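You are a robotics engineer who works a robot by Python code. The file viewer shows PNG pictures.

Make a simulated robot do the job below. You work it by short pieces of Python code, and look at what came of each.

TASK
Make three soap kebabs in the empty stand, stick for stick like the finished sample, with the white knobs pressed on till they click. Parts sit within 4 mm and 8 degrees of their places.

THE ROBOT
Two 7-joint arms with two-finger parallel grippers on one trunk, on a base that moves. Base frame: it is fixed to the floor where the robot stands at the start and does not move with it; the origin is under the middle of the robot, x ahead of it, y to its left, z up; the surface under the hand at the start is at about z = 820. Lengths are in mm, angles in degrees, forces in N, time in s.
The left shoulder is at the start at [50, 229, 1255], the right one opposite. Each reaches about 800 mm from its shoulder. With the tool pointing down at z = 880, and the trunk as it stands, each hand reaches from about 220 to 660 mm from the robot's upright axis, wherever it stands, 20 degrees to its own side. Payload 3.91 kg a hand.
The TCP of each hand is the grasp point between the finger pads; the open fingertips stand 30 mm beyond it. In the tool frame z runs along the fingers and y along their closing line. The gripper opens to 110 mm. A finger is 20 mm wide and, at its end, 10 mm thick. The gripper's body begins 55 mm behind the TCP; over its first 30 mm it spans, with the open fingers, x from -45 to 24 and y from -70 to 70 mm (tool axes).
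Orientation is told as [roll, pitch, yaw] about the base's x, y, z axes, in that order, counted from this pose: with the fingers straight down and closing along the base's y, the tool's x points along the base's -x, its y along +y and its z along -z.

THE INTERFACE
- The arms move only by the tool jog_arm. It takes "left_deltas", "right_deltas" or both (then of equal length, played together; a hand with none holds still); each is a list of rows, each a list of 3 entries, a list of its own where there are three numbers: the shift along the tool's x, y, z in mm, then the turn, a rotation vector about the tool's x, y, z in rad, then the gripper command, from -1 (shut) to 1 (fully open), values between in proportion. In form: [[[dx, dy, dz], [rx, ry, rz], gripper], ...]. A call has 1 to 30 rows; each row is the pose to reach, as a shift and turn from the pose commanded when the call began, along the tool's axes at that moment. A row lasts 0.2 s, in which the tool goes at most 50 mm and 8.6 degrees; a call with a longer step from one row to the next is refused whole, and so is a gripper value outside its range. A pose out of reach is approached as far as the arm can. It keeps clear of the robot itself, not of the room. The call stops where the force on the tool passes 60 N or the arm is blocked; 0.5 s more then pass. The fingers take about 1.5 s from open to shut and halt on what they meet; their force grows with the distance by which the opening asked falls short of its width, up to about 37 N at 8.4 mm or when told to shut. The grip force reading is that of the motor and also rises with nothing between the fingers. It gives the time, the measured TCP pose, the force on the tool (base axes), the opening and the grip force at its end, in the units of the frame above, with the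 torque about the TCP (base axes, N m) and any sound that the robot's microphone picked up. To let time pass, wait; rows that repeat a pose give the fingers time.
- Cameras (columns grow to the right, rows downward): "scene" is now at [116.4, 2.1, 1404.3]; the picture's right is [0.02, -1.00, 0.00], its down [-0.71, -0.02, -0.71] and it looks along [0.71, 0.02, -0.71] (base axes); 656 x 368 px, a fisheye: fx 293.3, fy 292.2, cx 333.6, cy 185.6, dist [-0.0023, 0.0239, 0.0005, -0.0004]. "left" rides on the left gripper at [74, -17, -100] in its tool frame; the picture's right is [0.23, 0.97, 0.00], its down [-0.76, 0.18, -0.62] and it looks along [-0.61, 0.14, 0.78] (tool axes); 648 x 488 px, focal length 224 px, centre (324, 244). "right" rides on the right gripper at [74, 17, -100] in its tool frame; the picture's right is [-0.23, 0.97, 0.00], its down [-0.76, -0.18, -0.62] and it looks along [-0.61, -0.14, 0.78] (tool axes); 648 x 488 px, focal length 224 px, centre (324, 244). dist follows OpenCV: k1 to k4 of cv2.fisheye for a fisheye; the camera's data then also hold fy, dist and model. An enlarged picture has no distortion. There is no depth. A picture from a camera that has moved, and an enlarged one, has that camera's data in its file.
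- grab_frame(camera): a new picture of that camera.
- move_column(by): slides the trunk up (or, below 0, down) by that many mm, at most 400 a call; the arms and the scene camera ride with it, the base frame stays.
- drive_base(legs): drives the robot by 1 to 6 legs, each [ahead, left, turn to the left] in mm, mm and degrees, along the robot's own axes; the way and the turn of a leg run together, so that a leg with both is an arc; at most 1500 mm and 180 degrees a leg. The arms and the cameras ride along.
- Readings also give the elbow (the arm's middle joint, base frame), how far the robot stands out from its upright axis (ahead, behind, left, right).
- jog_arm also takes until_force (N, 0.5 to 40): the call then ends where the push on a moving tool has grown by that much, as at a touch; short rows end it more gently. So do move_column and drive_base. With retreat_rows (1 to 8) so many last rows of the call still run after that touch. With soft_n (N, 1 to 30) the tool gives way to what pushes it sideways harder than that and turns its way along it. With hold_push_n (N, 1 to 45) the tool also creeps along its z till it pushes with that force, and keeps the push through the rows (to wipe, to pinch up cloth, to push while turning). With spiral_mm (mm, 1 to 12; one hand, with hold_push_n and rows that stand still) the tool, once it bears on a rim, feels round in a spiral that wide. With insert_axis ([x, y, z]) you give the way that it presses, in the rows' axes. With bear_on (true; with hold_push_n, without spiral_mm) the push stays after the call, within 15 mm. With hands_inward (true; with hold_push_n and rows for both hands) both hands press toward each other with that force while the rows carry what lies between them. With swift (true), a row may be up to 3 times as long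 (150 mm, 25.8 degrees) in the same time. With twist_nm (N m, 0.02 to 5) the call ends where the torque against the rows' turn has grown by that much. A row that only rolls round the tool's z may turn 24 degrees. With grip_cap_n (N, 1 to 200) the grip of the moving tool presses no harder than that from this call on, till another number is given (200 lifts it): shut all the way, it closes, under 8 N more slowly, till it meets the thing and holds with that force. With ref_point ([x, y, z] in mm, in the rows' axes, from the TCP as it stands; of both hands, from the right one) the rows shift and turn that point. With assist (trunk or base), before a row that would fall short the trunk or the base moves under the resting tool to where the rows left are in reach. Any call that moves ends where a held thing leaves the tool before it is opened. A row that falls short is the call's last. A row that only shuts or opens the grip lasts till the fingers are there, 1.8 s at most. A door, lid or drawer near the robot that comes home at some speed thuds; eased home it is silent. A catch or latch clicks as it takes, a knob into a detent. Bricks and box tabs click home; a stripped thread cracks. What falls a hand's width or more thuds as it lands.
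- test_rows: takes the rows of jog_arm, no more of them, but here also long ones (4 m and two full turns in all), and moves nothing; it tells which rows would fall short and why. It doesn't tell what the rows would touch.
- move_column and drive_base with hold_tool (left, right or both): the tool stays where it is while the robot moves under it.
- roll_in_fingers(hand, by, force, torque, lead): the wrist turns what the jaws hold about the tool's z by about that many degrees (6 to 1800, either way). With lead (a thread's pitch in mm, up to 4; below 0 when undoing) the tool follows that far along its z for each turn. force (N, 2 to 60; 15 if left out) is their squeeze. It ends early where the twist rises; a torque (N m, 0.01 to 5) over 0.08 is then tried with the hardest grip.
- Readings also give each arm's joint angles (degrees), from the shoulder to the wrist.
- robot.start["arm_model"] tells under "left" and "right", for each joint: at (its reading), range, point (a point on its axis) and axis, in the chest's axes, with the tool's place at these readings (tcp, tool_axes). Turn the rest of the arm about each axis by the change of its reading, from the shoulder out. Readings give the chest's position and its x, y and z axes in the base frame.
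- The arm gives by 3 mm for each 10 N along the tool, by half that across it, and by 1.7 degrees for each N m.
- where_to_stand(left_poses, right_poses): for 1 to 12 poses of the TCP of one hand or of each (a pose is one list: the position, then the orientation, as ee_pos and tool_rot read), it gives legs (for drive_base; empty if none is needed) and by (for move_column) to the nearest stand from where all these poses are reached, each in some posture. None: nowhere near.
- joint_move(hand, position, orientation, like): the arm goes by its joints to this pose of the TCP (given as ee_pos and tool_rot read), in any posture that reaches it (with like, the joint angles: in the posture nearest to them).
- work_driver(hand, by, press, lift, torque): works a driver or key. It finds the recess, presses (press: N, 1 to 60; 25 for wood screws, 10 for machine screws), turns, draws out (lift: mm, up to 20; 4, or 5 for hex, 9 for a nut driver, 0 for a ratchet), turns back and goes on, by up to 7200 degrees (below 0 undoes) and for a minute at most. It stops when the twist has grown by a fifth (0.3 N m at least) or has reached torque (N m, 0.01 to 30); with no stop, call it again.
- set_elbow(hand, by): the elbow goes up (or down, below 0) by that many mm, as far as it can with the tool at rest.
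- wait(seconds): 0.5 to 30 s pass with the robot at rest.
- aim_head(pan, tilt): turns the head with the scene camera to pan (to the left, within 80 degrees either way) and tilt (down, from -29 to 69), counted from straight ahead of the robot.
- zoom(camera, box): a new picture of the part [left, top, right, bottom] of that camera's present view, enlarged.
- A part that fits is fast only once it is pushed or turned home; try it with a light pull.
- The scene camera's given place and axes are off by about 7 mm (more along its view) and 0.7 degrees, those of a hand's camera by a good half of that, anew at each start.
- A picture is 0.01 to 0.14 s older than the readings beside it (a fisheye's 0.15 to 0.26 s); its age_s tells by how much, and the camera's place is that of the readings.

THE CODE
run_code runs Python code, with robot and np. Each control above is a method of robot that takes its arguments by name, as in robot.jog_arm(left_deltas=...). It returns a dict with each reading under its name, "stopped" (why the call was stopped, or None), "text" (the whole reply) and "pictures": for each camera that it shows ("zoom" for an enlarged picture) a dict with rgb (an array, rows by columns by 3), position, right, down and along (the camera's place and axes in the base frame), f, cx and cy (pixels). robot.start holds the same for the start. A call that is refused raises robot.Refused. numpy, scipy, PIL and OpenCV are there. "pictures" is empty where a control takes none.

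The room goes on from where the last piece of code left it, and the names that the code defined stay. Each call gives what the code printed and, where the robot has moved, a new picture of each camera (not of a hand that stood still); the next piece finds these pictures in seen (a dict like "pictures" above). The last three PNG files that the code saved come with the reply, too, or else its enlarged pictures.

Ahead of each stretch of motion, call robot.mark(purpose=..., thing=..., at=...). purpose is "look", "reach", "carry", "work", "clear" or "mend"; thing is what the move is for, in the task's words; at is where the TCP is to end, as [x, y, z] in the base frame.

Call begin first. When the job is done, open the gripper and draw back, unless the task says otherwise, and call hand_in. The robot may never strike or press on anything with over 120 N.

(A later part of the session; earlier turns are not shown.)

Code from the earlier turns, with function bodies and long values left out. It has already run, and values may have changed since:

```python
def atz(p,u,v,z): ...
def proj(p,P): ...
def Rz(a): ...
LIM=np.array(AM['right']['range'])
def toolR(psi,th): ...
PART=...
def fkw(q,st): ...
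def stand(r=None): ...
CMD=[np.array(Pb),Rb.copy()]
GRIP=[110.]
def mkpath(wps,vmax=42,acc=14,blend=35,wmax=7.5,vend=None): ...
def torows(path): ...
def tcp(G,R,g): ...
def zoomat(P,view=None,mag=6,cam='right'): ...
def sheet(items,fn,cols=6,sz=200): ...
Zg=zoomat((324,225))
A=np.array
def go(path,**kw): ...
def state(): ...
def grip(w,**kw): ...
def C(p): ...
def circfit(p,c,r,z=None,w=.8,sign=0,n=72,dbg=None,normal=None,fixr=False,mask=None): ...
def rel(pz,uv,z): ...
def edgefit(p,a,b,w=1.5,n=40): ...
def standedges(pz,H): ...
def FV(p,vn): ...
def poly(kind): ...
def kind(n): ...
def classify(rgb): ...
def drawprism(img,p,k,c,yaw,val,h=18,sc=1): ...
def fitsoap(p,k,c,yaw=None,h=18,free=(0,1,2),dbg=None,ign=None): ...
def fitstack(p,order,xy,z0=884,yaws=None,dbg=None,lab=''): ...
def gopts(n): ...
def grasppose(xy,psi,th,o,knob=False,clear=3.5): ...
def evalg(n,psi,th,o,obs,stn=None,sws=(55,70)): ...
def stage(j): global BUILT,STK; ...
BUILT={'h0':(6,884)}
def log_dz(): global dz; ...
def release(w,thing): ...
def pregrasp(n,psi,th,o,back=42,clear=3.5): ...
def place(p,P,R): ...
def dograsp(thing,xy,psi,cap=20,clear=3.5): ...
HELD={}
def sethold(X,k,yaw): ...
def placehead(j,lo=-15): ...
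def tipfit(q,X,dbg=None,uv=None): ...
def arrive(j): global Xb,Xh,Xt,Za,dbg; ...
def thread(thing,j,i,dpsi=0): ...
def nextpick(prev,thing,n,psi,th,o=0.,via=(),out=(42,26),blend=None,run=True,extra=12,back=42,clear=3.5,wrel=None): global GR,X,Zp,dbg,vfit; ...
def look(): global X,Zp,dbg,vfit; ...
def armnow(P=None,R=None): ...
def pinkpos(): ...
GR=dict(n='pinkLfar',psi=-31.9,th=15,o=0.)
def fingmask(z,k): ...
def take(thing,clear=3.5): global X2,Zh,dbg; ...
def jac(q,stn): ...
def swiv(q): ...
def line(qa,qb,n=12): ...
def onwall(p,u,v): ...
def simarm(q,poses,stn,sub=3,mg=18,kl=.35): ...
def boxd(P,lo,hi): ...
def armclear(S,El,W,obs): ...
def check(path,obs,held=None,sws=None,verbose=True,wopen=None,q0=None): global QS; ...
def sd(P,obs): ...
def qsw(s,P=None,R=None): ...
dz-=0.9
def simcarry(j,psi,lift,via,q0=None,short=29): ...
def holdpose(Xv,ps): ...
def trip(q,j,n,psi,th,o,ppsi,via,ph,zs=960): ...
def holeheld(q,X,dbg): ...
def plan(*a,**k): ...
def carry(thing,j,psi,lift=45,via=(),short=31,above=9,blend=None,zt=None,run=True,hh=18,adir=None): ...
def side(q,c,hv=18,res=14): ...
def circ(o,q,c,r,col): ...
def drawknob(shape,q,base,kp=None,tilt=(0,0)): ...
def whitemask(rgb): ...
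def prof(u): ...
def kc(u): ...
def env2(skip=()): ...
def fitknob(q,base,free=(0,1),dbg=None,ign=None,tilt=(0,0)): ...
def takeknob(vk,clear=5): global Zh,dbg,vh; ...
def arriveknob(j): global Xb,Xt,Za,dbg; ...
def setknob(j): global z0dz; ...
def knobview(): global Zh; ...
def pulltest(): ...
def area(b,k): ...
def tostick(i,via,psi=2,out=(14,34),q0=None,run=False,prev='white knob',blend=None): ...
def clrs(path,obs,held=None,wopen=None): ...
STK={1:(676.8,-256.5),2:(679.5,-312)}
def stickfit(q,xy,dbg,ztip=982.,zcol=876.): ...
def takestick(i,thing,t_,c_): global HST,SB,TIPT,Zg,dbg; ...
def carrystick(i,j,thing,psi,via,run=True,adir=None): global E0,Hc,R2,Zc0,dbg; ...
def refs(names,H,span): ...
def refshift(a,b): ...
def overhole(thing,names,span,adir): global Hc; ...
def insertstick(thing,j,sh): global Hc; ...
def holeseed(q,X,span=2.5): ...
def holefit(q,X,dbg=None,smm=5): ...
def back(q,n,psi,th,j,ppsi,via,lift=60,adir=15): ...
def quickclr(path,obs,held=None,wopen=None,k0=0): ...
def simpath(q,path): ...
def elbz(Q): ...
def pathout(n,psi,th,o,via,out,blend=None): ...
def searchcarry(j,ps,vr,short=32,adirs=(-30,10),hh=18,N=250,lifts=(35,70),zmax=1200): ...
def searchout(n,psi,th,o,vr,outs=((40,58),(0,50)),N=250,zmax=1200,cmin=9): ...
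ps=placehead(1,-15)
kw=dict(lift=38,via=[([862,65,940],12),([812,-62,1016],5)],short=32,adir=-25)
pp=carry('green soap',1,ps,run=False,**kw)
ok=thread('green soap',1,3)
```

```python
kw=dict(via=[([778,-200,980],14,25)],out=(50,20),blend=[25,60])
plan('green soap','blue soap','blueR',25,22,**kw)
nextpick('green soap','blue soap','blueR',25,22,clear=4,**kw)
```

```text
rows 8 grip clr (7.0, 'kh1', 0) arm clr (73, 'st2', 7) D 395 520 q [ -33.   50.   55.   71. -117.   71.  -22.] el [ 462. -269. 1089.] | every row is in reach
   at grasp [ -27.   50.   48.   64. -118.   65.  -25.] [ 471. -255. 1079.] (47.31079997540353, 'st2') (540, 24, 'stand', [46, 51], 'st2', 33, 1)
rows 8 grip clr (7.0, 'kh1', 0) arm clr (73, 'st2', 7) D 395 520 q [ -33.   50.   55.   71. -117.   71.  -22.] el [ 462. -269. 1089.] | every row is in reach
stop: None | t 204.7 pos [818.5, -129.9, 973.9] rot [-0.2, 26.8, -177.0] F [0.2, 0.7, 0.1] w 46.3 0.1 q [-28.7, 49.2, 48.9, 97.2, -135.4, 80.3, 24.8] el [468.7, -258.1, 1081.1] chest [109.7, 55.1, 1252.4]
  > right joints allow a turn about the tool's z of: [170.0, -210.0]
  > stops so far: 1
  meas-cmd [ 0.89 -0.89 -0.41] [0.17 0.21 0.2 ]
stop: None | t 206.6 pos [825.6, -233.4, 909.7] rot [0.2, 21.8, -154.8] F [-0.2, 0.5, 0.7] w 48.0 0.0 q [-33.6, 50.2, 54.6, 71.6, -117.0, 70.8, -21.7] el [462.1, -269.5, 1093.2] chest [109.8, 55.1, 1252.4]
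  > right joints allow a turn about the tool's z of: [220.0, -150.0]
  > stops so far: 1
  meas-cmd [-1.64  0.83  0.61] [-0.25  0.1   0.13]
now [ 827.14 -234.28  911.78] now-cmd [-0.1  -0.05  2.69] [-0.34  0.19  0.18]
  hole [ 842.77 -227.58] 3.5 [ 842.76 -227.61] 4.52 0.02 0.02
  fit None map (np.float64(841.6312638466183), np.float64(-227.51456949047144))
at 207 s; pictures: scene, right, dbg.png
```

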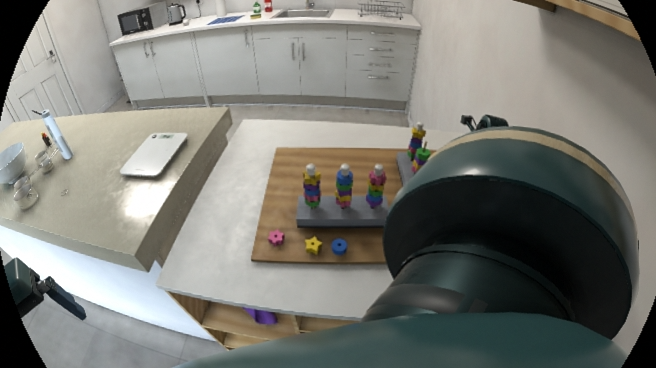

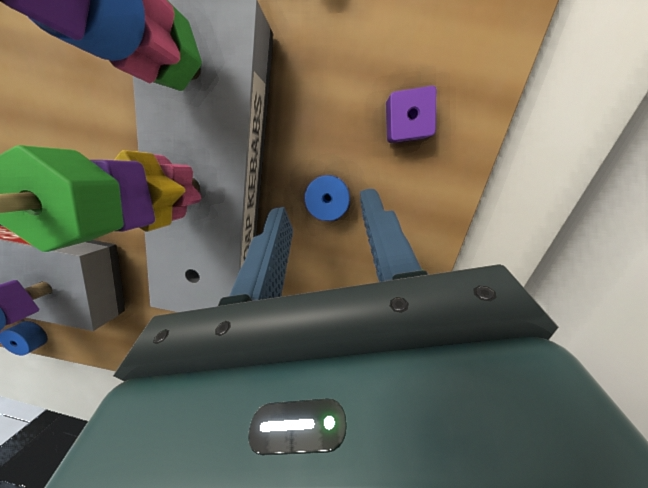

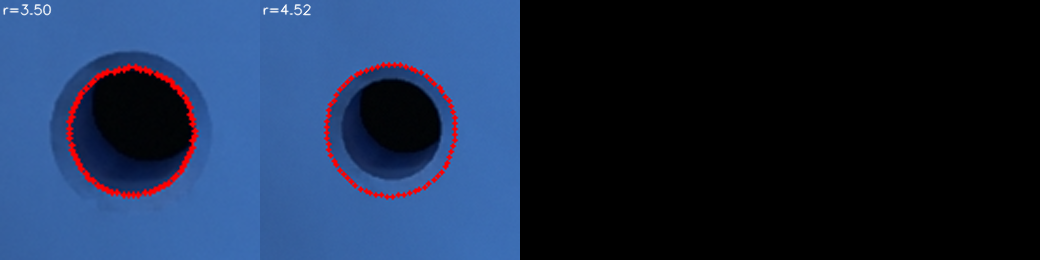

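```python
take('blue soap',clear=4)
ps=20
searchcarry(1,ps,[((800,835),(-225,-180),(980,1030),(15,25))],short=32,adirs=(0,45),N=150,lifts=(40,110))
```

```text
rows 5 grip clr (23.2, 'stand', 4) arm clr (48, 'st2', 4) D 522 541 q [ -27.   50.   47.   63. -117.   65.  -25.] el [ 473. -255. 1081.] | every row is in reach
stop: None | t 208.8 pos [835.7, -230.5, 868.1] rot [0.0, 22.0, -155.0] F [0.5, 0.2, 0.2] w 35.2 17.5 q [-27.8, 50.6, 47.1, 63.4, -116.7, 64.9, -25.1] el [473.4, -257.0, 1082.2] chest [109.8, 55.1, 1252.4]
  > right joints allow a turn about the tool's z of: [220.0, -150.0]
  > stops so far: 1
  meas-cmd [0.06 0.42 0.85] [-0.  0.  0.]
now [ 835.44 -230.27  870.2 ] now-cmd [-0.2   0.65  2.95] [ 0.09  0.19 -0.01]
  hole [ 841.71 -228.2 ] 3.51 [ 841.69 -228.2 ] 4.51 0.02 0.01
  yaw 25 held at [-0.4   0.1  18.71] width 35.2
143
(9, 9, 'knh1', 1112, [-38.0, 53.0, 63.0, 99.0, -119.0, 89.0, 7.0], 71, 26, [([822.0, -180.0, 989.0], 18)])
(9, 10, 'knh1', 1112, [-38.0, 53.0, 63.0, 99.0, -119.0, 89.0, 7.0], 49, 23, [([832.0, -204.0, 985.0], 19)])
(9, 10, 'knh1', 1112, [-38.0, 53.0, 63.0, 99.0, -119.0, 89.0, 7.0], 75, 27, [([816.0, -180.0, 988.0], 18)])
(9, 11, 'knh1', 1113, [-38.0, 54.0, 63.0, 100.0, -119.0, 89.0, 8.0], 45, 18, [([818.0, -185.0, 1016.0], 15)])
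(9, 11, 'knh1', 1113, [-38.0, 54.0, 63.0, 99.0, -119.0, 89.0, 7.0], 65, 27, [([815.0, -195.0, 986.0], 17)])
(9, 11, 'knh1', 1113, [-38.0, 54.0, 63.0, 100.0, -119.0, 89.0, 7.0], 49, 20, [([807.0, -189.0, 998.0], 16)])
(9, 11, 'knh1', 1113, [-38.0, 54.0, 63.0, 99.0, -119.0, 89.0, 7.0], 53, 23, [([812.0, -186.0, 990.0], 24)])
(9, 9, 'knh1', 1113, [-38.0, 54.0, 62.0, 101.0, -119.0, 89.0, 9.0], 89, 6, [([823.0, -202.0, 991.0], 16)])
at 209 s; pictures: scene, right, dbg.png
```

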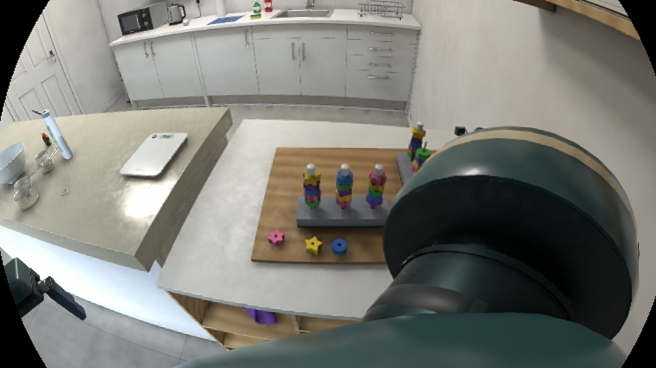

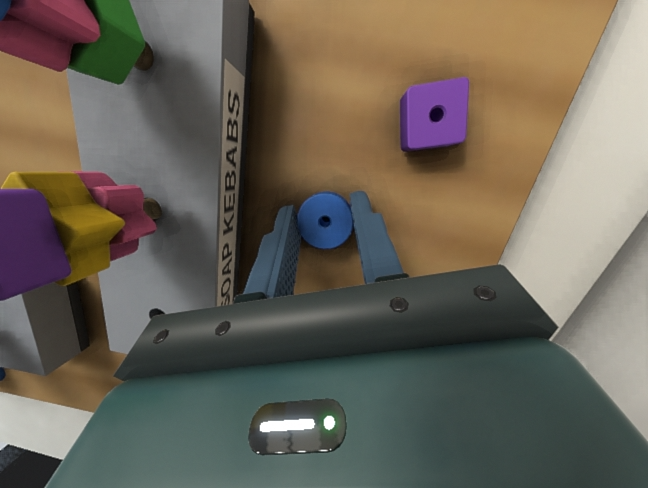

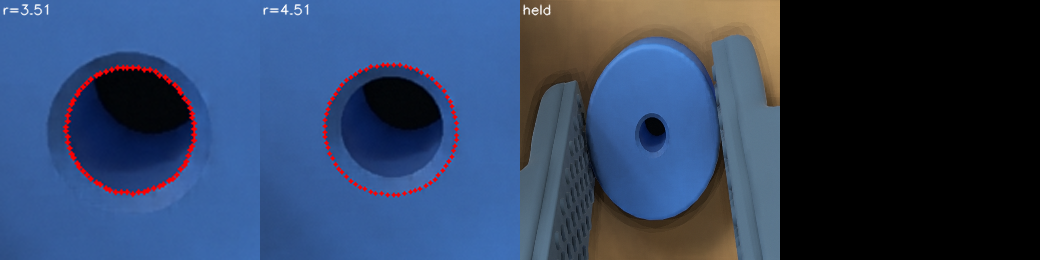

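```python
kw=dict(lift=55,via=[([812,-192,1008],20)],short=32,adir=25)
pp=carry('blue soap',1,ps,run=False,**kw);print(clrs(pp,env2(),HELD['pts'],36))
carry('blue soap',1,ps,**kw);arrive(1)
```

```text
rows 9 grip clr (11.7, 'knh1', 8) arm clr (53, 'st2', 0) D 426 538 q [ -38.   54.   63.   99. -119.   89.    7.] el [ 467. -282. 1114.] | every row is in reach
[29, 29, 35, 35, 24, 26, 18, 12, 12]
rows 9 grip clr (11.7, 'knh1', 8) arm clr (53, 'st2', 0) D 426 538 q [ -38.   54.   63.   99. -119.   89.    7.] el [ 467. -282. 1114.] | every row is in reach
stop: None | t 211.1 pos [791.6, -141.3, 1035.7] rot [0.2, 22.1, -159.7] F [-0.3, -0.2, -0.4] w 35.2 17.2 q [-37.4, 52.9, 63.1, 100.1, -119.8, 89.7, 6.7] el [466.7, -279.4, 1109.9] chest [109.8, 55.1, 1252.6]
  > right joints allow a turn about the tool's z of: [190.0, -180.0]
  > stops so far: 1
  meas-cmd [-2.49  1.77  0.2 ] [-0.14 -0.16  0.22]
now [ 792.2  -141.68 1036.56] now-cmd [-1.89  1.39  1.06] [-0.2  -0.15  0.27]
  hole [ 800.36 -140.89 1017.92] 4.51 0.01
  bottom-top [-0.07  0.05] 0.02
  slip [-0.   -0.   -0.08]
  tip [ 830.89 -128.96] 1.57 [ 830.91 -128.96] 2.97 0.01 0.02
  tip-hole0 [ 1.52 -1.6 ]
at 211 s; pictures: scene, right, dbg.png
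```

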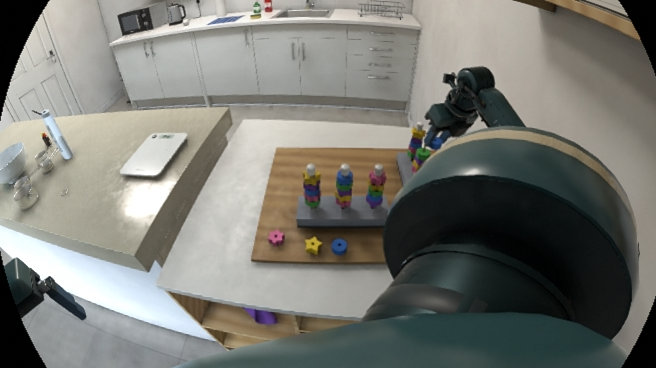

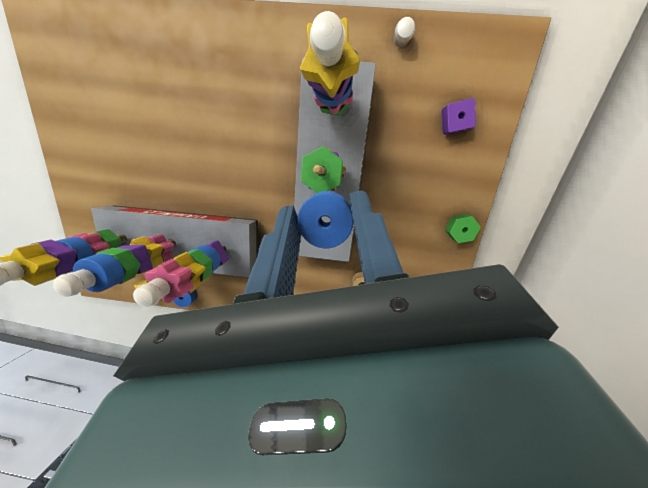

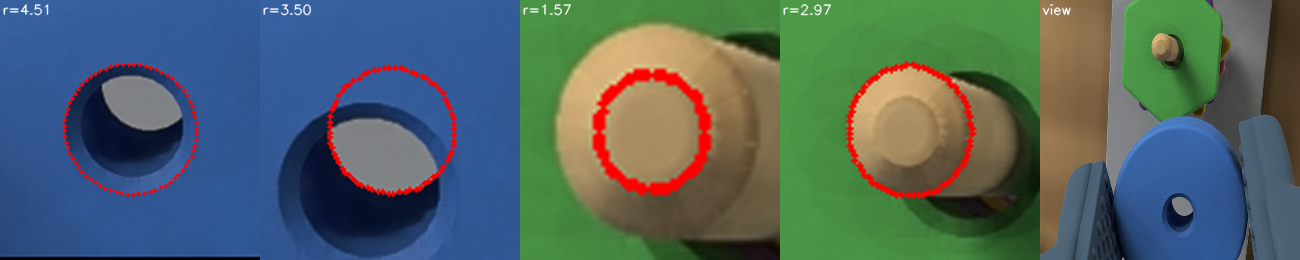

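```python
Xt=Xt+A([-1.0,.7,0])
ok=thread('blue soap',1,4);print(ok)
import copy
def stn_at(dzz=0,dx=0,dy=0):
    s=copy.deepcopy(stand());return s
print(stand())
for psi in (-20,-10,0,10,20):
    for th in (20,25,30,35): print('knobN',psi,th,evalg('knobN',psi,th,0,env2(('knobN',))))
```

```text
rows 17 grip clr (34.6, 'kh0', 16) arm clr (102, 'wall', 0) D 429 456 q [ -34.   56.   52.   91. -120.   81.    6.] el [ 485. -270. 1114.] | every row is in reach
stop: None | t 215.4 pos [824.7, -128.9, 994.9] rot [0.2, 22.1, -159.7] F [-1.0, -1.3, -0.8] w 35.2 16.9 q [-33.8, 56.4, 52.4, 91.1, -120.5, 80.6, 6.3] el [485.9, -271.4, 1113.7] chest [109.7, 55.1, 1252.6]
  > right joints allow a turn about the tool's z of: [190.0, -180.0]
  > stops so far: 1
  meas-cmd [1.02 1.59 0.52] [-0.14 -0.16  0.22]
  soap top 977.3 seat 977.0
True
(109.7, 55.1, 52.28783083955026, 1252.6)
knobN -20 20 (396, 4, 'st2', [93, 75], 'st2', 12, 1)
knobN -20 25 (386, 10, 'hold1', [105, 80], 'st2', 11, 1)
knobN -20 30 (379, 10, 'hold1', [117, 86], 'st2', 12, 1)
knobN -20 35 (373, 10, 'hold1', [129, 93], 'st2', 12, 1)
knobN -10 20 (401, 4, 'st2', [92, 75], 'st2', 11, 1)
knobN -10 25 (393, 10, 'hold1', [104, 80], 'st2', 11, 1)
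knobN -10 30 (386, 10, 'hold1', [116, 87], 'st2', 11, 1)
knobN -10 35 (382, 10, 'hold1', [128, 95], 'st2', 12, 1)
knobN 0 20 (408, 3, 'st2', [91, 75], 'st2', 11, 1)
knobN 0 25 (401, 11, 'st2', [103, 80], 'st2', 11, 1)
knobN 0 30 (397, 11, 'hold2', [110, 87], 'wall', 11, 1)
knobN 0 35 (394, 11, 'hold2', [109, 95], 'wall', 12, 1)
knobN 10 20 (416, 3, 'st2', [89, 74], 'st2', 11, 1)
knobN 10 25 (412, 8, 'hold2', [95, 79], 'wall', 11, 1)
knobN 10 30 (409, 8, 'hold2', [92, 85], 'wall', 11, 1)
knobN 10 35 (409, 8, 'hold2', [88, 88], 'wall', 12, 1)
knobN 20 20 (426, 0, 'st2', [87, 73], 'st2', 11, 1)
knobN 20 25 (424, 4, 'hold2', [80, 77], 'wall', 11, 1)
knobN 20 30 (424, 4, 'hold2', [74, 74], 'wall', 11, 1)
knobN 20 35 (425, 4, 'hold2', [68, 68], 'wall', 12, 1)
at 215 s; pictures: scene, right
```

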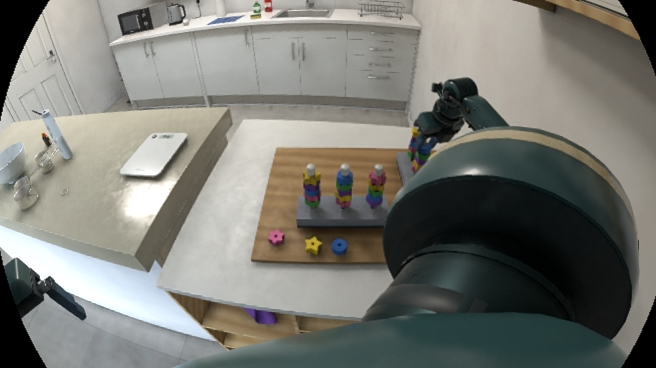

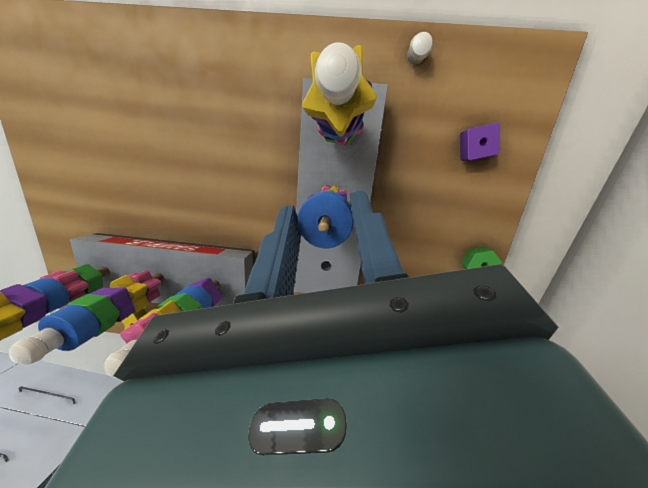

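```python
obA=env2(('knobF',))
svB,svS,svP=dict(BUILT),dict(STK),dict(PART)
BUILT['h1']=(22,1004);BUILT['h2']=(22,977);STK.clear()
for k in ('purpR','greenR','knobN'): PART.pop(k)
obB=env2(('knobF',))
BUILT.clear();BUILT.update(svB);STK.update(svS);PART.clear();PART.update(svP)
print(obA);print(obB)
s0=stand()
for lab,ob in (('A',obA),('B',obB)):
  for dzz,fw in ((0,0),(-50,0),(-100,0),(-150,0),(0,40),(0,80),(-50,40)):
    stn=(s0[0]+fw,s0[1],s0[2],s0[3]+dzz);res=[]
    for psi in range(-20,70,10):
        for th in (15,20,25,30,35,40,45,50):
            e=evalg('knobF',psi,th,0,ob,stn)
            if e: res.append((min(e[1],max(e[3])),psi,th,e))
    res.sort(key=lambda r:-r[0]);print(lab,dzz,fw,len(res))
    for r_ in res[:3]: print('    ',r_)
```

```text
{'sstand': (699.5, 82, 41, 116, 868), 'stand': (828.7, -127.5, 116, 41, 868), 'sk0': (695.5, 157, 23, 976), 'skn0': (695.5, 157, 11, 1002), 'sk1': (699.5, 82, 23, 976), 'skn1': (699.5, 82, 11, 1002), 'sk2': (704, 7, 23, 976), 'skn2': (704, 7, 11, 1002), 'kh0': (np.float64(903.3329306226683), np.float64(-124.10176653269454), 22, 974), 'knh0': (np.float64(903.3329306226683), np.float64(-124.10176653269454), 11, 1004), 'kh1': (np.float64(829.3643704690828), np.float64(-127.36255985175728), 22, 974), 'knh1': (np.float64(829.3643704690828), np.float64(-127.36255985175728), 4, 991), 'hold0': (674, -201, 14.5, 850), 'hold1': (677, -257, 14.5, 850), 'hold2': (679.5, -312, 14.5, 850), 'st2': (679.5, -312, 4, 980), 'col2': (679.5, -312, 6, 876), 'pinkLn': (np.float64(611.7639789115358), np.float64(239.52461563038216), 15, 850), 'blueN': (np.float64(596.3782033210302), np.float64(86.70704795296074), 20, 850), 'starL': (np.float64(596.1637243586316), np.float64(148.1388175825383), 15, 850), 'greenR': (np.float64(781.4144507142707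), np.float64(-321.02859266846247), 20, 850), 'purpR': (np.float64(912.6736942910978), np.float64(-272.47184684528935), 15, 850), 'knobN': (np.float64(640.4040320605098), np.float64(-296.0769126930753), 10.6, 856), 'pinkLn.0': (np.float64(620.2038749334195), np.float64(252.52531388623723), 4.8, 850), 'pinkLn.1': (np.float64(604.7249919659711), np.float64(253.33412911856013), 4.8, 850), 'pinkLn.2': (np.float64(596.2850959440874), np.float64(240.33343086270506), 4.8, 850), 'pinkLn.3': (np.float64(603.3240828896521), np.float64(226.5239173745271), 4.8, 850), 'pinkLn.4': (np.float64(618.8029658571005), np.float64(225.7151021422042), 4.8, 850), 'pinkLn.5': (np.float64(627.2428618789842), np.float64(238.71580039805926), 4.8, 850), 'starL.0': (np.float64(603.2199752841977), np.float64(163.05388791007772), 5.2, 850), 'starL.1': (np.float64(584.1591509851986), np.float64(159.45872120941888), 5.2, 850), 'starL.2': (np.float64(581.6882390678419), np.float64(140.2198324457843), 5.2, 850), 'starL.3': (np.float64(599.2219558187074), np.float64(131.9247119847385), 5.2, 850), 'starL.4': (np.float64(612.5293006372124), np.float64(146.03693436267213), 5.2, 850), 'purpR.0': (np.float64(918.5578815009134), np.float64(-259.76844805284634), 6.7, 850), 'purpR.1': (np.float64(899.9702954986548), np.float64(-266.5876596354738), 6.7, 850), 'purpR.2': (np.float64(906.7895070812823), np.float64(-285.17524563773236), 6.7, 850), 'purpR.3': (np.float64(925.3770930835409), np.float64(-278.3560340551049), 6.7, 850)}
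{'sstand': (699.5, 82, 41, 116, 868), 'stand': (828.7, -127.5, 116, 41, 868), 'sk0': (695.5, 157, 23, 976), 'skn0': (695.5, 157, 11, 1002), 'sk1': (699.5, 82, 23, 976), 'skn1': (699.5, 82, 11, 1002), 'sk2': (704, 7, 23, 976), 'skn2': (704, 7, 11, 1002), 'kh0': (np.float64(903.3329306226683), np.float64(-124.10176653269454), 22, 974), 'knh0': (np.float64(903.3329306226683), np.float64(-124.10176653269454), 11, 1004), 'kh1': (np.float64(829.3643704690828), np.float64(-127.36255985175728), 22, 974), 'knh1': (np.float64(829.3643704690828), np.float64(-127.36255985175728), 11, 1004), 'kh2': (np.float64(753.9387257675542), np.float64(-131.03903257274126), 22, 974), 'knh2': (np.float64(753.9387257675542), np.float64(-131.03903257274126), 4, 991), 'hold0': (674, -201, 14.5, 850), 'hold1': (677, -257, 14.5, 850), 'hold2': (679.5, -312, 14.5, 850), 'pinkLn': (np.float64(611.7639789115358), np.float64(239.52461563038216), 15, 850), 'blueN': (np.float64(596.3782033210302), np.float64(86.70704795296074), 20, 850), 'starL': (np.float64(596.1637243586316), np.float64(148.1388175825383), 15, 850), 'pinkLn.0': (np.float64(620.2038749334195), np.float64(252.52531388623723), 4.8, 850), 'pinkLn.1': (np.float64(604.7249919659711), np.float64(253.33412911856013), 4.8, 850), 'pinkLn.2': (np.float64(596.2850959440874), np.float64(240.33343086270506), 4.8, 850), 'pinkLn.3': (np.float64(603.3240828896521), np.float64(226.5239173745271), 4.8, 850), 'pinkLn.4': (np.float64(618.8029658571005), np.float64(225.7151021422042), 4.8, 850), 'pinkLn.5': (np.float64(627.2428618789842), np.float64(238.71580039805926), 4.8, 850), 'starL.0': (np.float64(603.2199752841977), np.float64(163.05388791007772), 5.2, 850), 'starL.1': (np.float64(584.1591509851986), np.float64(159.45872120941888), 5.2, 850), 'starL.2':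 (np.float64(581.6882390678419), np.float64(140.2198324457843), 5.2, 850), 'starL.3': (np.float64(599.2219558187074), np.float64(131.9247119847385), 5.2, 850), 'starL.4': (np.float64(612.5293006372124), np.float64(146.03693436267213), 5.2, 850)}
A 0 0 16
     (3, 20, 50, (609, 3, 'kh0', [52, 53], 'kh1', 79, 1))
     (-8, 10, 40, (604, -8, 'kh0', [34, 35], 'kh1', 66, 5))
     (-8, 10, 45, (598, -8, 'kh0', [31, 31], 'kh1', 66, 5))
A -50 0 28
     (8, 30, 45, (610, 8, 'stand', [66, 67], 'kh1', 68, 6))
     (8, 30, 50, (608, 8, 'stand', [55, 55], 'st2', 72, 6))
     (3, 20, 35, (606, 3, 'kh0', [51, 53], 'kh1', 68, 6))
A -100 0 33
     (8, 30, 35, (607, 8, 'stand', [60, 62], 'kh1', 59, 6))
     (8, 30, 40, (600, 8, 'stand', [59, 59], 'st2', 63, 6))
     (8, 30, 45, (595, 8, 'stand', [42, 42], 'st2', 63, 1))
A -150 0 41
     (11, 40, 40, (610, 11, 'stand', [63, 63], 'st2', 52, 6))
     (11, 40, 45, (606, 11, 'stand', [41, 40], 'st2', 55, 6))
     (11, 40, 50, (603, 11, 'stand', [25, 24], 'st2', 58, 6))
A 0 40 39
     (8, 30, 30, (607, 8, 'stand', [67, 69], 'kh1', 64, 6))
     (8, 30, 35, (601, 8, 'stand', [67, 70], 'kh1', 68, 6))
     (8, 30, 40, (597, 8, 'stand', [69, 71], 'kh1', 63, 1))
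A 0 80 64
     (13, 50, 25, (604, 13, 'stand', [81, 83], 'kh1', 52, 6))
     (13, 50, 40, (603, 13, 'stand', [76, 78], 'st2', 56, 6))
     (13, 50, 45, (605, 13, 'stand', [67, 69], 'st2', 56, 6))
A -50 40 52
     (11, 40, 25, (610, 11, 'stand', [68, 70], 'knh1', 52, 6))
     (11, 40, 30, (605, 11, 'stand', [71, 74], 'kh1', 55, 6))
     (11, 40, 35, (601, 11, 'stand', [73, 75], 'st2', 58, 6))
B 0 0 16
     (3, 20, 50, (609, 3, 'kh0', [38, 40], 'kh2', 79, 1))
     (-8, 10, 40, (604, -8, 'kh0', [32, 32], 'knh1', 66, 5))
     (-8, 10, 45, (598, -8, 'kh0', [29, 31], 'kh2', 66, 5))
B -50 0 28
     (8, 30, 45, (610, 8, 'stand', [50, 52], 'kh2', 68, 6))
     (8, 30, 50, (608, 8, 'stand', [50, 53], 'kh2', 72, 6))
     (3, 20, 35, (606, 3, 'kh0', [45, 47], 'knh1', 68, 6))
B -100 0 33
     (8, 30, 35, (607, 8, 'stand', [46, 51], 'kh2', 59, 6))
     (8, 30, 40, (600, 8, 'stand', [48, 54], 'kh2', 63, 6))
     (8, 30, 45, (595, 8, 'stand', [51, 57], 'kh2', 63, 1))
B -150 0 41
     (11, 40, 40, (610, 11, 'stand', [44, 47], 'kh2', 52, 6))
     (11, 40, 45, (606, 11, 'stand', [51, 56], 'kh2', 55, 6))
     (11, 40, 50, (603, 11, 'stand', [58, 63], 'kh2', 58, 6))
B 0 40 39
     (8, 30, 30, (607, 8, 'stand', [57, 59], 'knh1', 64, 6))
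     (8, 30, 35, (601, 8, 'stand', [62, 64], 'knh1', 68, 6))
     (8, 30, 40, (597, 8, 'stand', [61, 68], 'kh2', 63, 1))
B 0 80 64
     (13, 50, 25, (604, 13, 'stand', [68, 72], 'knh1', 52, 6))
     (13, 50, 40, (603, 13, 'stand', [78, 85], 'kh2', 56, 6))
     (13, 50, 45, (605, 13, 'stand', [77, 83], 'kh2', 56, 6))
B -50 40 52
     (11, 40, 25, (610, 11, 'stand', [54, 56], 'knh1', 52, 6))
     (11, 40, 30, (605, 11, 'stand', [62, 66], 'knh2', 55, 6))
     (11, 40, 35, (601, 11, 'stand', [63, 71], 'kh2', 58, 6))
at 215 s; pictures: none, as the robot has not moved
```

```python
print(LIM)
def tostick2(i,via,psi=2,out=(14,34),w0=48,blend=None,verbose=True):
    R1_=toolR(psi,30);Pp=tcp(A([*STK[i],980])-Rz(psi)@[36,0,0],R1_,15);P0,Rc=CMD
    wps=[(P0-Rz(GR['ppsi'])@[out[0],0,0]+[0,0,out[1]],Rc,w0)]+[(A(Pv,float),toolR(ps,tv),34) for Pv,ps,tv in via]+[(Pp,R1_,28)]
    sv=GRIP[0];GRIP[0]=w0;path=mkpath(wps,blend=blend or [18]+[70]*len(via))
    if verbose:
        o_=env2();o_['kh1']=(*o_['kh1'][:2],18,977);b,a,t=check(path,o_);print(QS.round());print(elbz(QS)[:,2].round());print(clrs(path,o_))
    GRIP[0]=sv;return path
for psi in (2,10):
    path=tostick2(2,[([665,-215,1015],10,27)],psi=psi,out=(45,22),blend=[25,70])
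```

```text
[[ -66.  170.]
 [ -23.  147.]
 [-147.  147.]
 [   2.  144.]
 [-164.  164.]
 [-115.  115.]
 [-172.  172.]]
rows 10 grip clr (5.0, 'kh1', 0) arm clr (79, 'wall', 4) D 335 448 q [ -48.   14.   87.  115. -122.   82.   -6.] el [ 261. -277. 1055.] | every row is in reach
[[ -35.   55.   55.   93. -121.   82.    6.]
 [ -38.   52.   59.   98. -121.   85.    7.]
 [ -41.   46.   65.  106. -122.   88.    7.]
 [ -44.   39.   70.  112. -123.   89.    8.]
 [ -46.   32.   74.  118. -123.   89.    7.]
 [ -48.   24.   78.  121. -123.   87.    5.]
 [ -49.   19.   82.  121. -123.   85.    1.]
 [ -49.   16.   84.  118. -122.   84.   -3.]
 [ -49.   14.   86.  116. -122.   83.   -5.]
 [ -48.   14.   87.  115. -122.   82.   -6.]]
[1112. 1106. 1095. 1082. 1072. 1066. 1062. 1059. 1056. 1055.]
[5, 12, 38, 70, 84, 59, 29, 7, 15, 20]
rows 10 grip clr (4.2, 'st2', 7) arm clr (70, 'wall', 9) D 336 448 q [ -49.   15.   88.  111. -117.   83.  -17.] el [ 265. -280. 1057.] | every row is in reach
[[ -35.   55.   55.   93. -121.   82.    6.]
 [ -38.   52.   59.   98. -121.   85.    7.]
 [ -41.   46.   65.  106. -122.   88.    7.]
 [ -44.   39.   70.  113. -123.   89.    8.]
 [ -46.   31.   74.  118. -123.   89.    7.]
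 [ -48.   24.   78.  121. -123.   87.    4.]
 [ -49.   19.   82.  119. -120.   85.   -4.]
 [ -49.   16.   86.  115. -118.   84.  -11.]
 [ -49.   15.   88.  112. -117.   83.  -15.]
 [ -49.   15.   88.  111. -117.   83.  -17.]]
[1111. 1106. 1094. 1081. 1072. 1066. 1064. 1061. 1059. 1057.]
[5, 13, 39, 72, 82, 56, 26, 4, 14, 20]
at 215 s; pictures: scene
```

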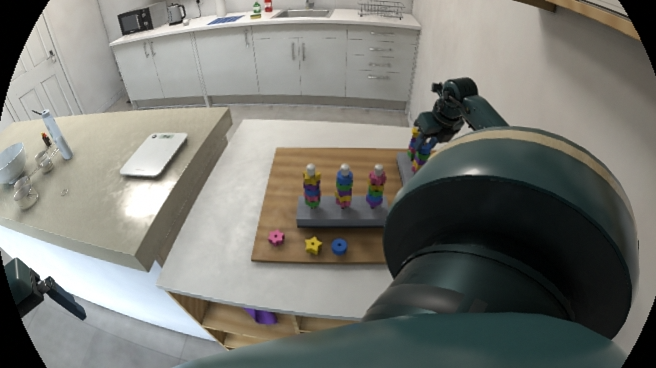

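```python
path=tostick2(2,[([628,-235,1018],6,28)],psi=2,out=(48,22),blend=[25,60])
R_=toolR(2,30);Pg=tcp([*STK[2],901],R_,15);q=simarm(QS[-1],[(Pg,R_)],stand(),mg=18,kl=.6,sub=8)[-1];J=fkw(q,stand())[2];print(Pg,q.round(),J[3].round(),armclear(J[1],J[3],J[5],env2()))
print(clrs([(path[-1][0]+(Pg-path[-1][0])*s,R_,26) for s in np.linspace(0,1,8)],env2()))
print(robot.test_rows(right_deltas=torows(path+[(Pg,R_,26)]))['text'])
```

```text
rows 10 grip clr (5.0, 'kh1', 0) arm clr (79, 'wall', 4) D 318 448 q [ -48.   14.   87.  115. -122.   83.   -6.] el [ 262. -277. 1054.] | every row is in reach
[[ -35.   55.   55.   93. -121.   82.    6.]
 [ -38.   52.   60.   99. -121.   85.    7.]
 [ -41.   46.   66.  106. -122.   88.    7.]
 [ -44.   38.   70.  114. -123.   89.    8.]
 [ -47.   30.   75.  120. -123.   90.    8.]
 [ -49.   23.   79.  124. -123.   89.    7.]
 [ -49.   16.   83.  125. -123.   87.    3.]
 [ -49.   14.   85.  120. -122.   85.   -2.]
 [ -48.   14.   86.  116. -122.   83.   -5.]
 [ -48.   14.   87.  115. -122.   83.   -6.]]
[1111. 1105. 1094. 1081. 1072. 1065. 1060. 1056. 1055. 1054.]
[5, 13, 41, 75, 82, 62, 38, 18, 17, 20]
[ 672.   -312.26  913.99] [ -42.   16.   77.  103. -130.   72.  -10.] [ 286. -259. 1030.] (np.float64(92.49759847220048), 'wall')
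[20, 16, 12, 10, 9, 9, 9, 9]
every row is in reach
at 215 s; pictures: scene
```

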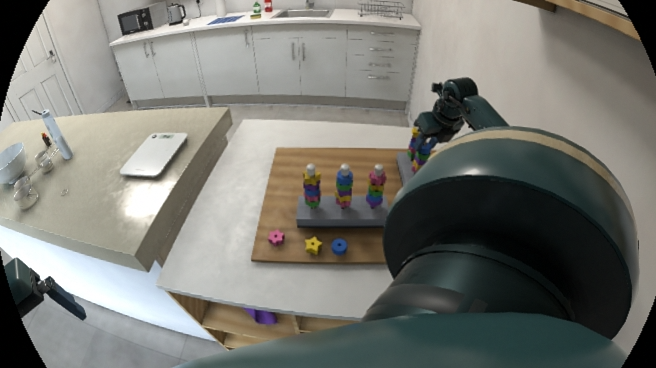

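```python
release(48,'blue soap')
path=tostick2(2,[([628,-235,1018],6,28)],psi=2,out=(48,22),blend=[25,60],verbose=False)
robot.mark(purpose='reach',thing='third stick',at=path[-1][0].tolist());go(path);log_dz()
p,P,R=state();dbg=[];Zp=zoomat([*STK[2],915],C(p));t_,c_=stickfit(C(Zp),STK[2],dbg);dbg.append((Zp['rgb'],''));sheet(dbg,'dbg.png',4,300)
```

```text
stop: None | t 215.9 pos [824.8, -128.9, 995.0] rot [0.2, 22.1, -159.7] F [-0.1, -0.5, -0.2] w 48.3 0.2 q [-33.8, 56.4, 52.4, 91.1, -120.5, 80.6, 6.3] el [485.9, -271.4, 1113.7] chest [109.7, 55.1, 1252.6]
  > right joints allow a turn about the tool's z of: [190.0, -180.0]
  > stops so far: 1
  meas-cmd [1.12 1.59 0.62] [-0.14 -0.16  0.22]
stop: None | t 218.5 pos [636.2, -311.6, 994.6] rot [0.2, 30.1, -177.9] F [0.0, 0.8, 0.0] w 27.5 0.1 q [-50.5, 13.9, 85.8, 115.4, -121.0, 80.6, -5.1] el [255.7, -280.7, 1065.0] chest [109.7, 55.1, 1252.6]
  > right joints allow a turn about the tool's z of: [220.0, -170.0]
  > stops so far: 1
  meas-cmd [0.17 1.92 1.61] [-0.17 -0.11 -0.  ]
now [ 634.38 -312.28  995.01] now-cmd [-1.64  1.24  2.02] [-0.21  0.08  0.11]
  tip [ 680.57 -312.63] 1.57 [ 680.58 -312.62] 2.95 0.01 0.03
  holder [ 681.13 -312.19  848.89] 14.0 0.04
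at 219 s; pictures: scene, right, dbg.png
```

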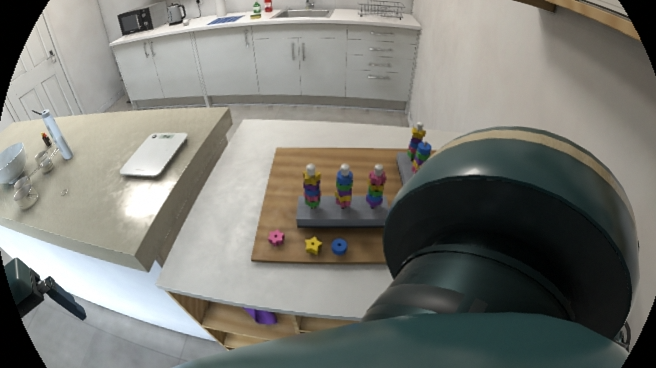

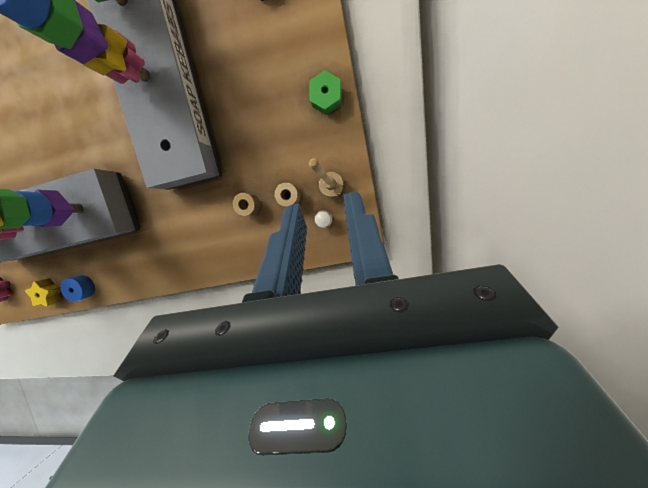

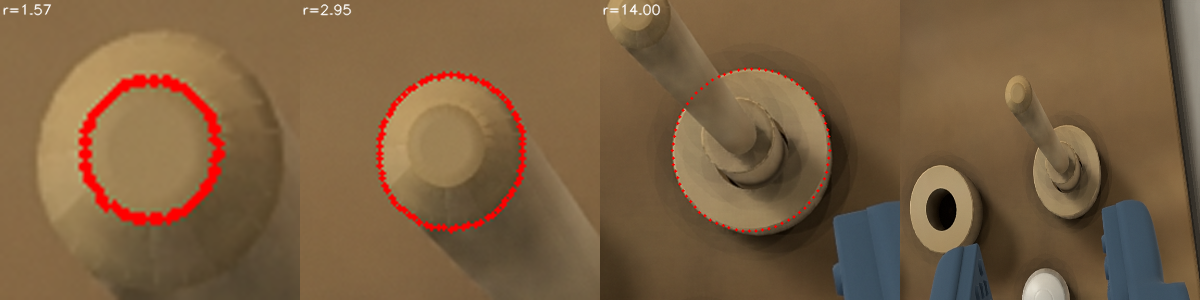

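```python
cor=A([-.4,.7,0]);takestick(2,'third stick',t_+cor,c_+cor)
```

```text
rows 6 grip clr (8.6, 'col2', 5) arm clr (90, 'wall', 0) D 365 412 q [ -42.   16.   76.  103. -129.   72.  -10.] el [ 286. -262. 1032.] | every row is in reach
stop: None | t 220.2 pos [671.1, -311.2, 913.1] rot [0.3, 30.0, -177.7] F [-0.3, 0.2, 0.5] w 26.8 0.1 q [-43.3, 16.0, 75.6, 103.4, -128.9, 71.1, -9.3] el [284.7, -264.0, 1034.8] chest [109.7, 55.1, 1252.0]
  > right joints allow a turn about the tool's z of: [220.0, -170.0]
  > stops so far: 1
  meas-cmd [-1.91  0.73  0.72] [-0.26 -0.01  0.15]
now [ 671.54 -310.53  914.56] now-cmd [-1.46  1.4   2.17] [-0.07  0.12  0.3 ]
  tip [ 675.76 -318.04] 1.89 [ 675.05 -318.09] 3.27 0.05 0.06
  tip [ 676.55 -318.66  984.56] collar [ 681.53 -313.91  878.06] 6.04 holder [ 681.46 -312.6   853.06] 13.71
  tool [ 38.95   6.86 -60.85] [-9.84  2.28 33.95]
Traceback (most recent call last):
  File "code134", line 1, in <module>
    cor=A([-.4,.7,0]);takestick(2,'third stick',t_+cor,c_+cor)
                      ~~~~~~~~~^^^^^^^^^^^^^^^^^^^^^^^^^^^^^^^
  File "code101", line 10, in takestick
    assert abs(T(co)[1])<2
           ^^^^^^^^^^^^^^^
AssertionError
at 220 s; pictures: scene, right, 656_zoom.png
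```

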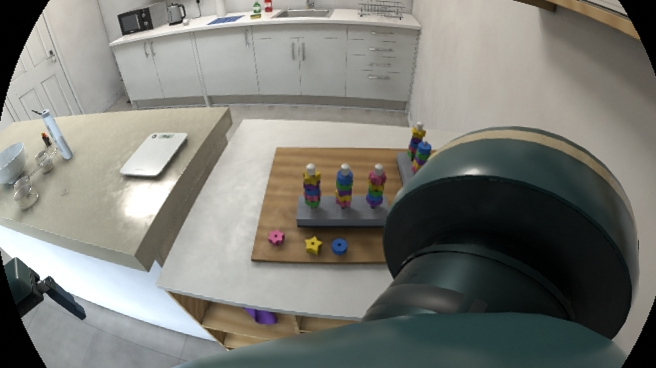

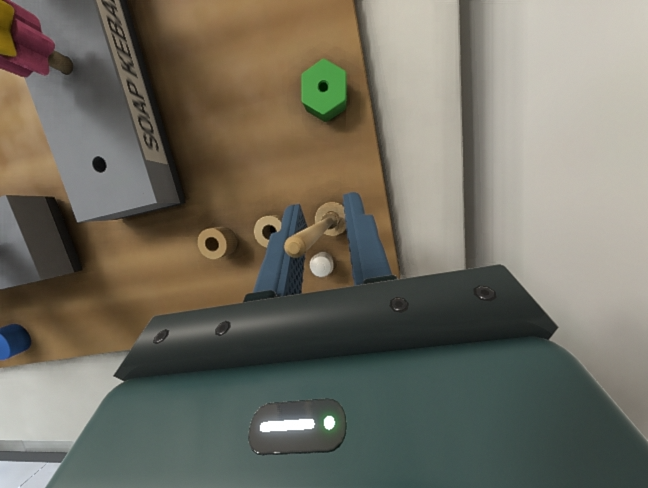

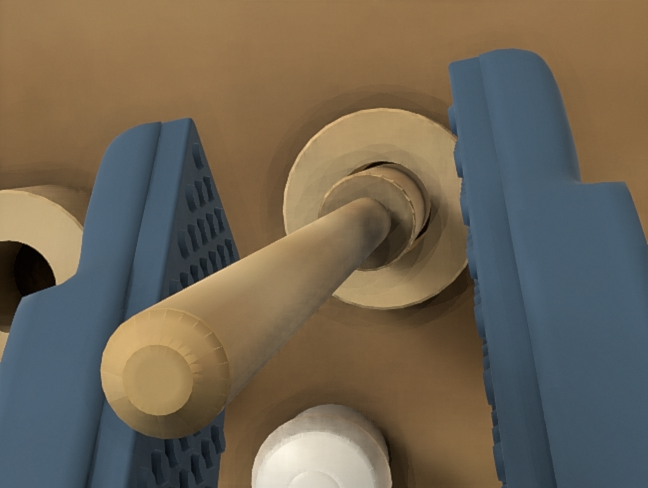

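```python
q=C(Zg);d0=list(dbg);dbg=[]
Xg=atz(q,158,381,982-dz);print(Xg)
tp=tipfit(q,Xg,dbg);c2,r2,e2=circfit(q,tp-[0,0,1.5],3,w=.2,dbg=dbg);k=2.99/r2;tp=q['position']+(tp-q['position'])*k
ho,rh,eh=circfit(q,[*c_[:2],tp[2]-131.5],14,w=.7,dbg=dbg);co,rc,ec=circfit(q,[*(ho[:2]+(tp[:2]-ho[:2])*.2),tp[2]-106.5],5.9,w=.45,dbg=dbg)
T=lambda X_:CMD[1].T@(X_-CMD[0])
print(r2,'tip',tp,'collar',co,round(rc,2),'holder',ho,round(rh,2));print('  tool',T(tp),T(co));sheet(d0+dbg,'dbg.png',5,260)
```

```text
[ 681.09 -313.1   981.28]
  tip [ 674.65 -317.91] 1.91 [ 674.87 -318.46] 2.99 0.05 0.04
3.1181836862479417 tip [ 675.24 -318.34  983.52] collar [ 681.09 -313.89  877.02] 6.14 holder [ 681.42 -312.51  852.02] 13.79
  tool [ 37.31   6.49 -60.6 ] [-10.75   2.24  34.63]
at 220 s; pictures: dbg.png
```

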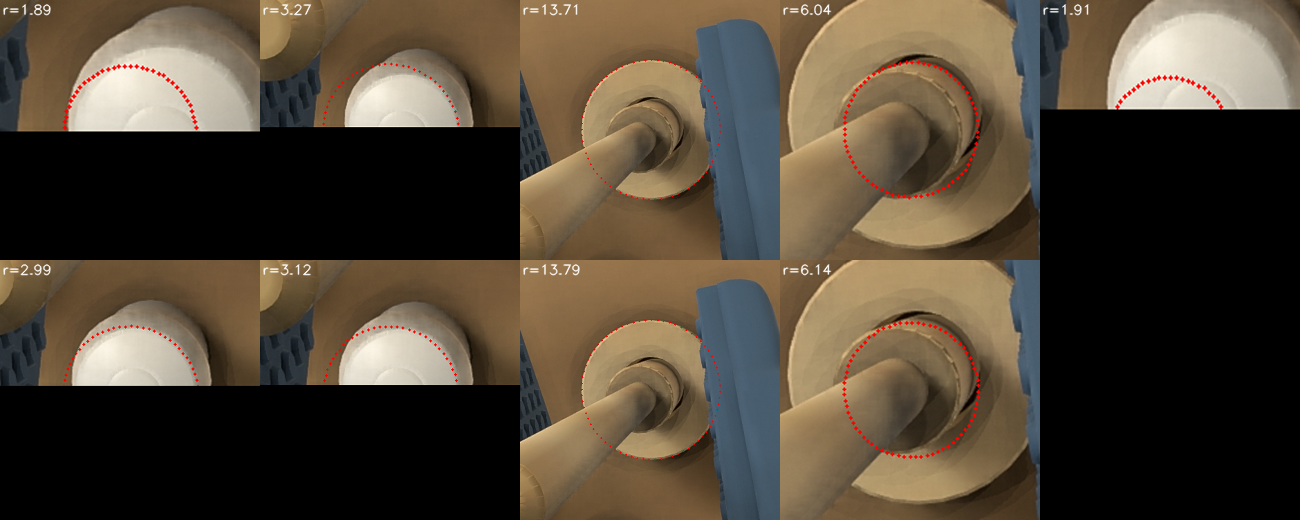

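```python
dbg=[]
tp=tipfit(q,Xg,dbg,uv=(158,381));c2,r2,e2=circfit(q,tp-[0,0,1.5],3,w=.2,dbg=dbg);k=2.99/r2;tp=q['position']+(tp-q['position'])*k
ho,rh,eh=circfit(q,[*c_[:2],tp[2]-131.5],14,w=.7,dbg=dbg);co,rc,ec=circfit(q,[*(ho[:2]+(tp[:2]-ho[:2])*.2),tp[2]-106.5],5.9,w=.45,dbg=dbg)
print(r2,'tip',tp,'collar',co,round(rc,2),'holder',ho,round(rh,2));print('  tool',T(tp),T(co));sheet(dbg,'dbg.png',5,260)
```

```text
tip [ 681.15 -313.07] 1.53 [ 681.14 -313.03] 2.88 0.01 0.01
2.884007521213308 tip [ 680.86 -312.51  979.28] collar [ 681.05 -312.06  872.78] 5.74 holder [ 681.25 -312.14  847.78] 14.1
  tool [ 40.23   0.85 -54.02] [-12.84   0.42  38.31]
at 220 s; pictures: dbg.png
```

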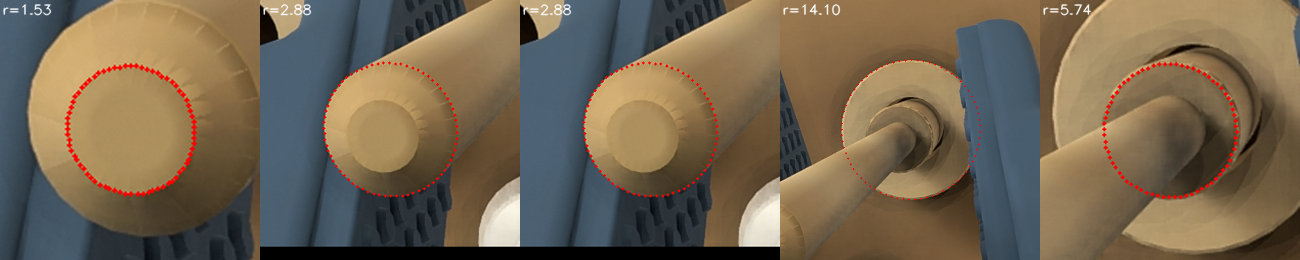

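```python
grip(0,grip_cap_n=200);p,P_,R_=state();z=zoomat((322,225),p);dbg=[];uv=proj(C(z),tp+CMD[1]@[0,-.8,0]);t2=tipfit(C(z),tp,dbg,uv=tuple(np.ravel(uv)));TIPT=T(t2);print('  tip after',TIPT)
u=T(tp)-T(co);u[1]=0;u/=np.linalg.norm(u);SB=T(co)-43.5*u;SB[1]=0;print('  SB',SB,'lean',np.degrees(np.arctan2(u[0],-u[2]))-30)
HST=np.vstack([SB+u*s+A([np.cos(a)*.866,np.sin(a),np.cos(a)*.5])*(6 if s<45 else 3) for s in range(0,151,10) for a in np.arange(0,6.28,1.05)])
dbg.append((z['rgb'],''));sheet(dbg,'dbg.png',4,300);STK.pop(2)
for psi,ad,via in ((12,40,[([700,-220,892],8)]),(15,55,[([712,-215,892],10)])):
    carrystick(2,2,'third stick',psi,via=via,run=False,adir=ad);print(QS.round())
```

```text
stop: None | t 220.9 pos [671.2, -311.2, 913.0] rot [0.3, 30.0, -177.7] F [0.6, 0.2, -0.3] w 4.7 37.0 q [-43.3, 16.0, 75.6, 103.4, -128.9, 71.1, -9.2] el [284.7, -264.0, 1034.8] chest [109.7, 55.1, 1252.0]
  > right joints allow a turn about the tool's z of: [220.0, -170.0]
  > stops so far: 1
  meas-cmd [-1.81  0.73  0.62] [-0.26 -0.01  0.15]
now [ 671.55 -310.53  914.55] now-cmd [-1.45  1.4   2.17] [-0.08  0.11  0.3 ]
  tip [ 680.79 -311.53] 1.59 [ 680.8  -311.51] 2.99 0.01 0.01
  tip after [ 40.2   -0.12 -54.04]
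  SB [-34.52   0.    76.03] lean -0.11094603944653159
rows 11 grip clr (18.0, 'stand', 10) arm clr (93, 'wall', 2) D 352 409 q [ -36.   29.   61.  117. -136.   82.   10.] el [ 362. -264. 1035.] | every row is in reach
[27, 28, 29, 34, 35, 41, 32, 21, 19, 18, 18]
[[ -43.   16.   76.  104. -128.   72.   -9.]
 [ -44.   17.   77.  105. -128.   73.   -8.]
 [ -45.   18.   79.  107. -126.   76.   -7.]
 [ -45.   19.   79.  110. -127.   78.   -4.]
 [ -44.   20.   76.  113. -128.   79.   -1.]
 [ -43.   22.   73.  116. -130.   81.    2.]
 [ -41.   24.   70.  117. -132.   82.    5.]
 [ -39.   26.   66.  117. -133.   82.    7.]
 [ -38.   28.   64.  117. -135.   82.    8.]
 [ -37.   29.   62.  117. -135.   82.    9.]
 [ -36.   29.   61.  117. -136.   82.   10.]]
rows 10 grip clr (18.0, 'stand', 9) arm clr (93, 'wall', 1) D 362 409 q [ -37.   30.   62.  114. -133.   81.    5.] el [ 366. -268. 1040.] | every row is in reach
[27, 28, 32, 33, 37, 43, 24, 20, 18, 18]
[[ -44.   16.   76.  104. -128.   72.   -9.]
 [ -44.   17.   78.  105. -128.   74.   -8.]
 [ -46.   18.   80.  107. -126.   76.   -6.]
 [ -45.   20.   78.  110. -127.   78.   -4.]
 [ -44.   22.   75.  113. -128.   80.   -1.]
 [ -42.   25.   71.  115. -129.   81.    2.]
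 [ -40.   27.   68.  115. -131.   81.    3.]
 [ -38.   29.   65.  115. -132.   81.    4.]
 [ -37.   30.   63.  115. -132.   81.    5.]
 [ -37.   30.   62.  114. -133.   81.    5.]]
at 221 s; pictures: scene, right, dbg.png
```

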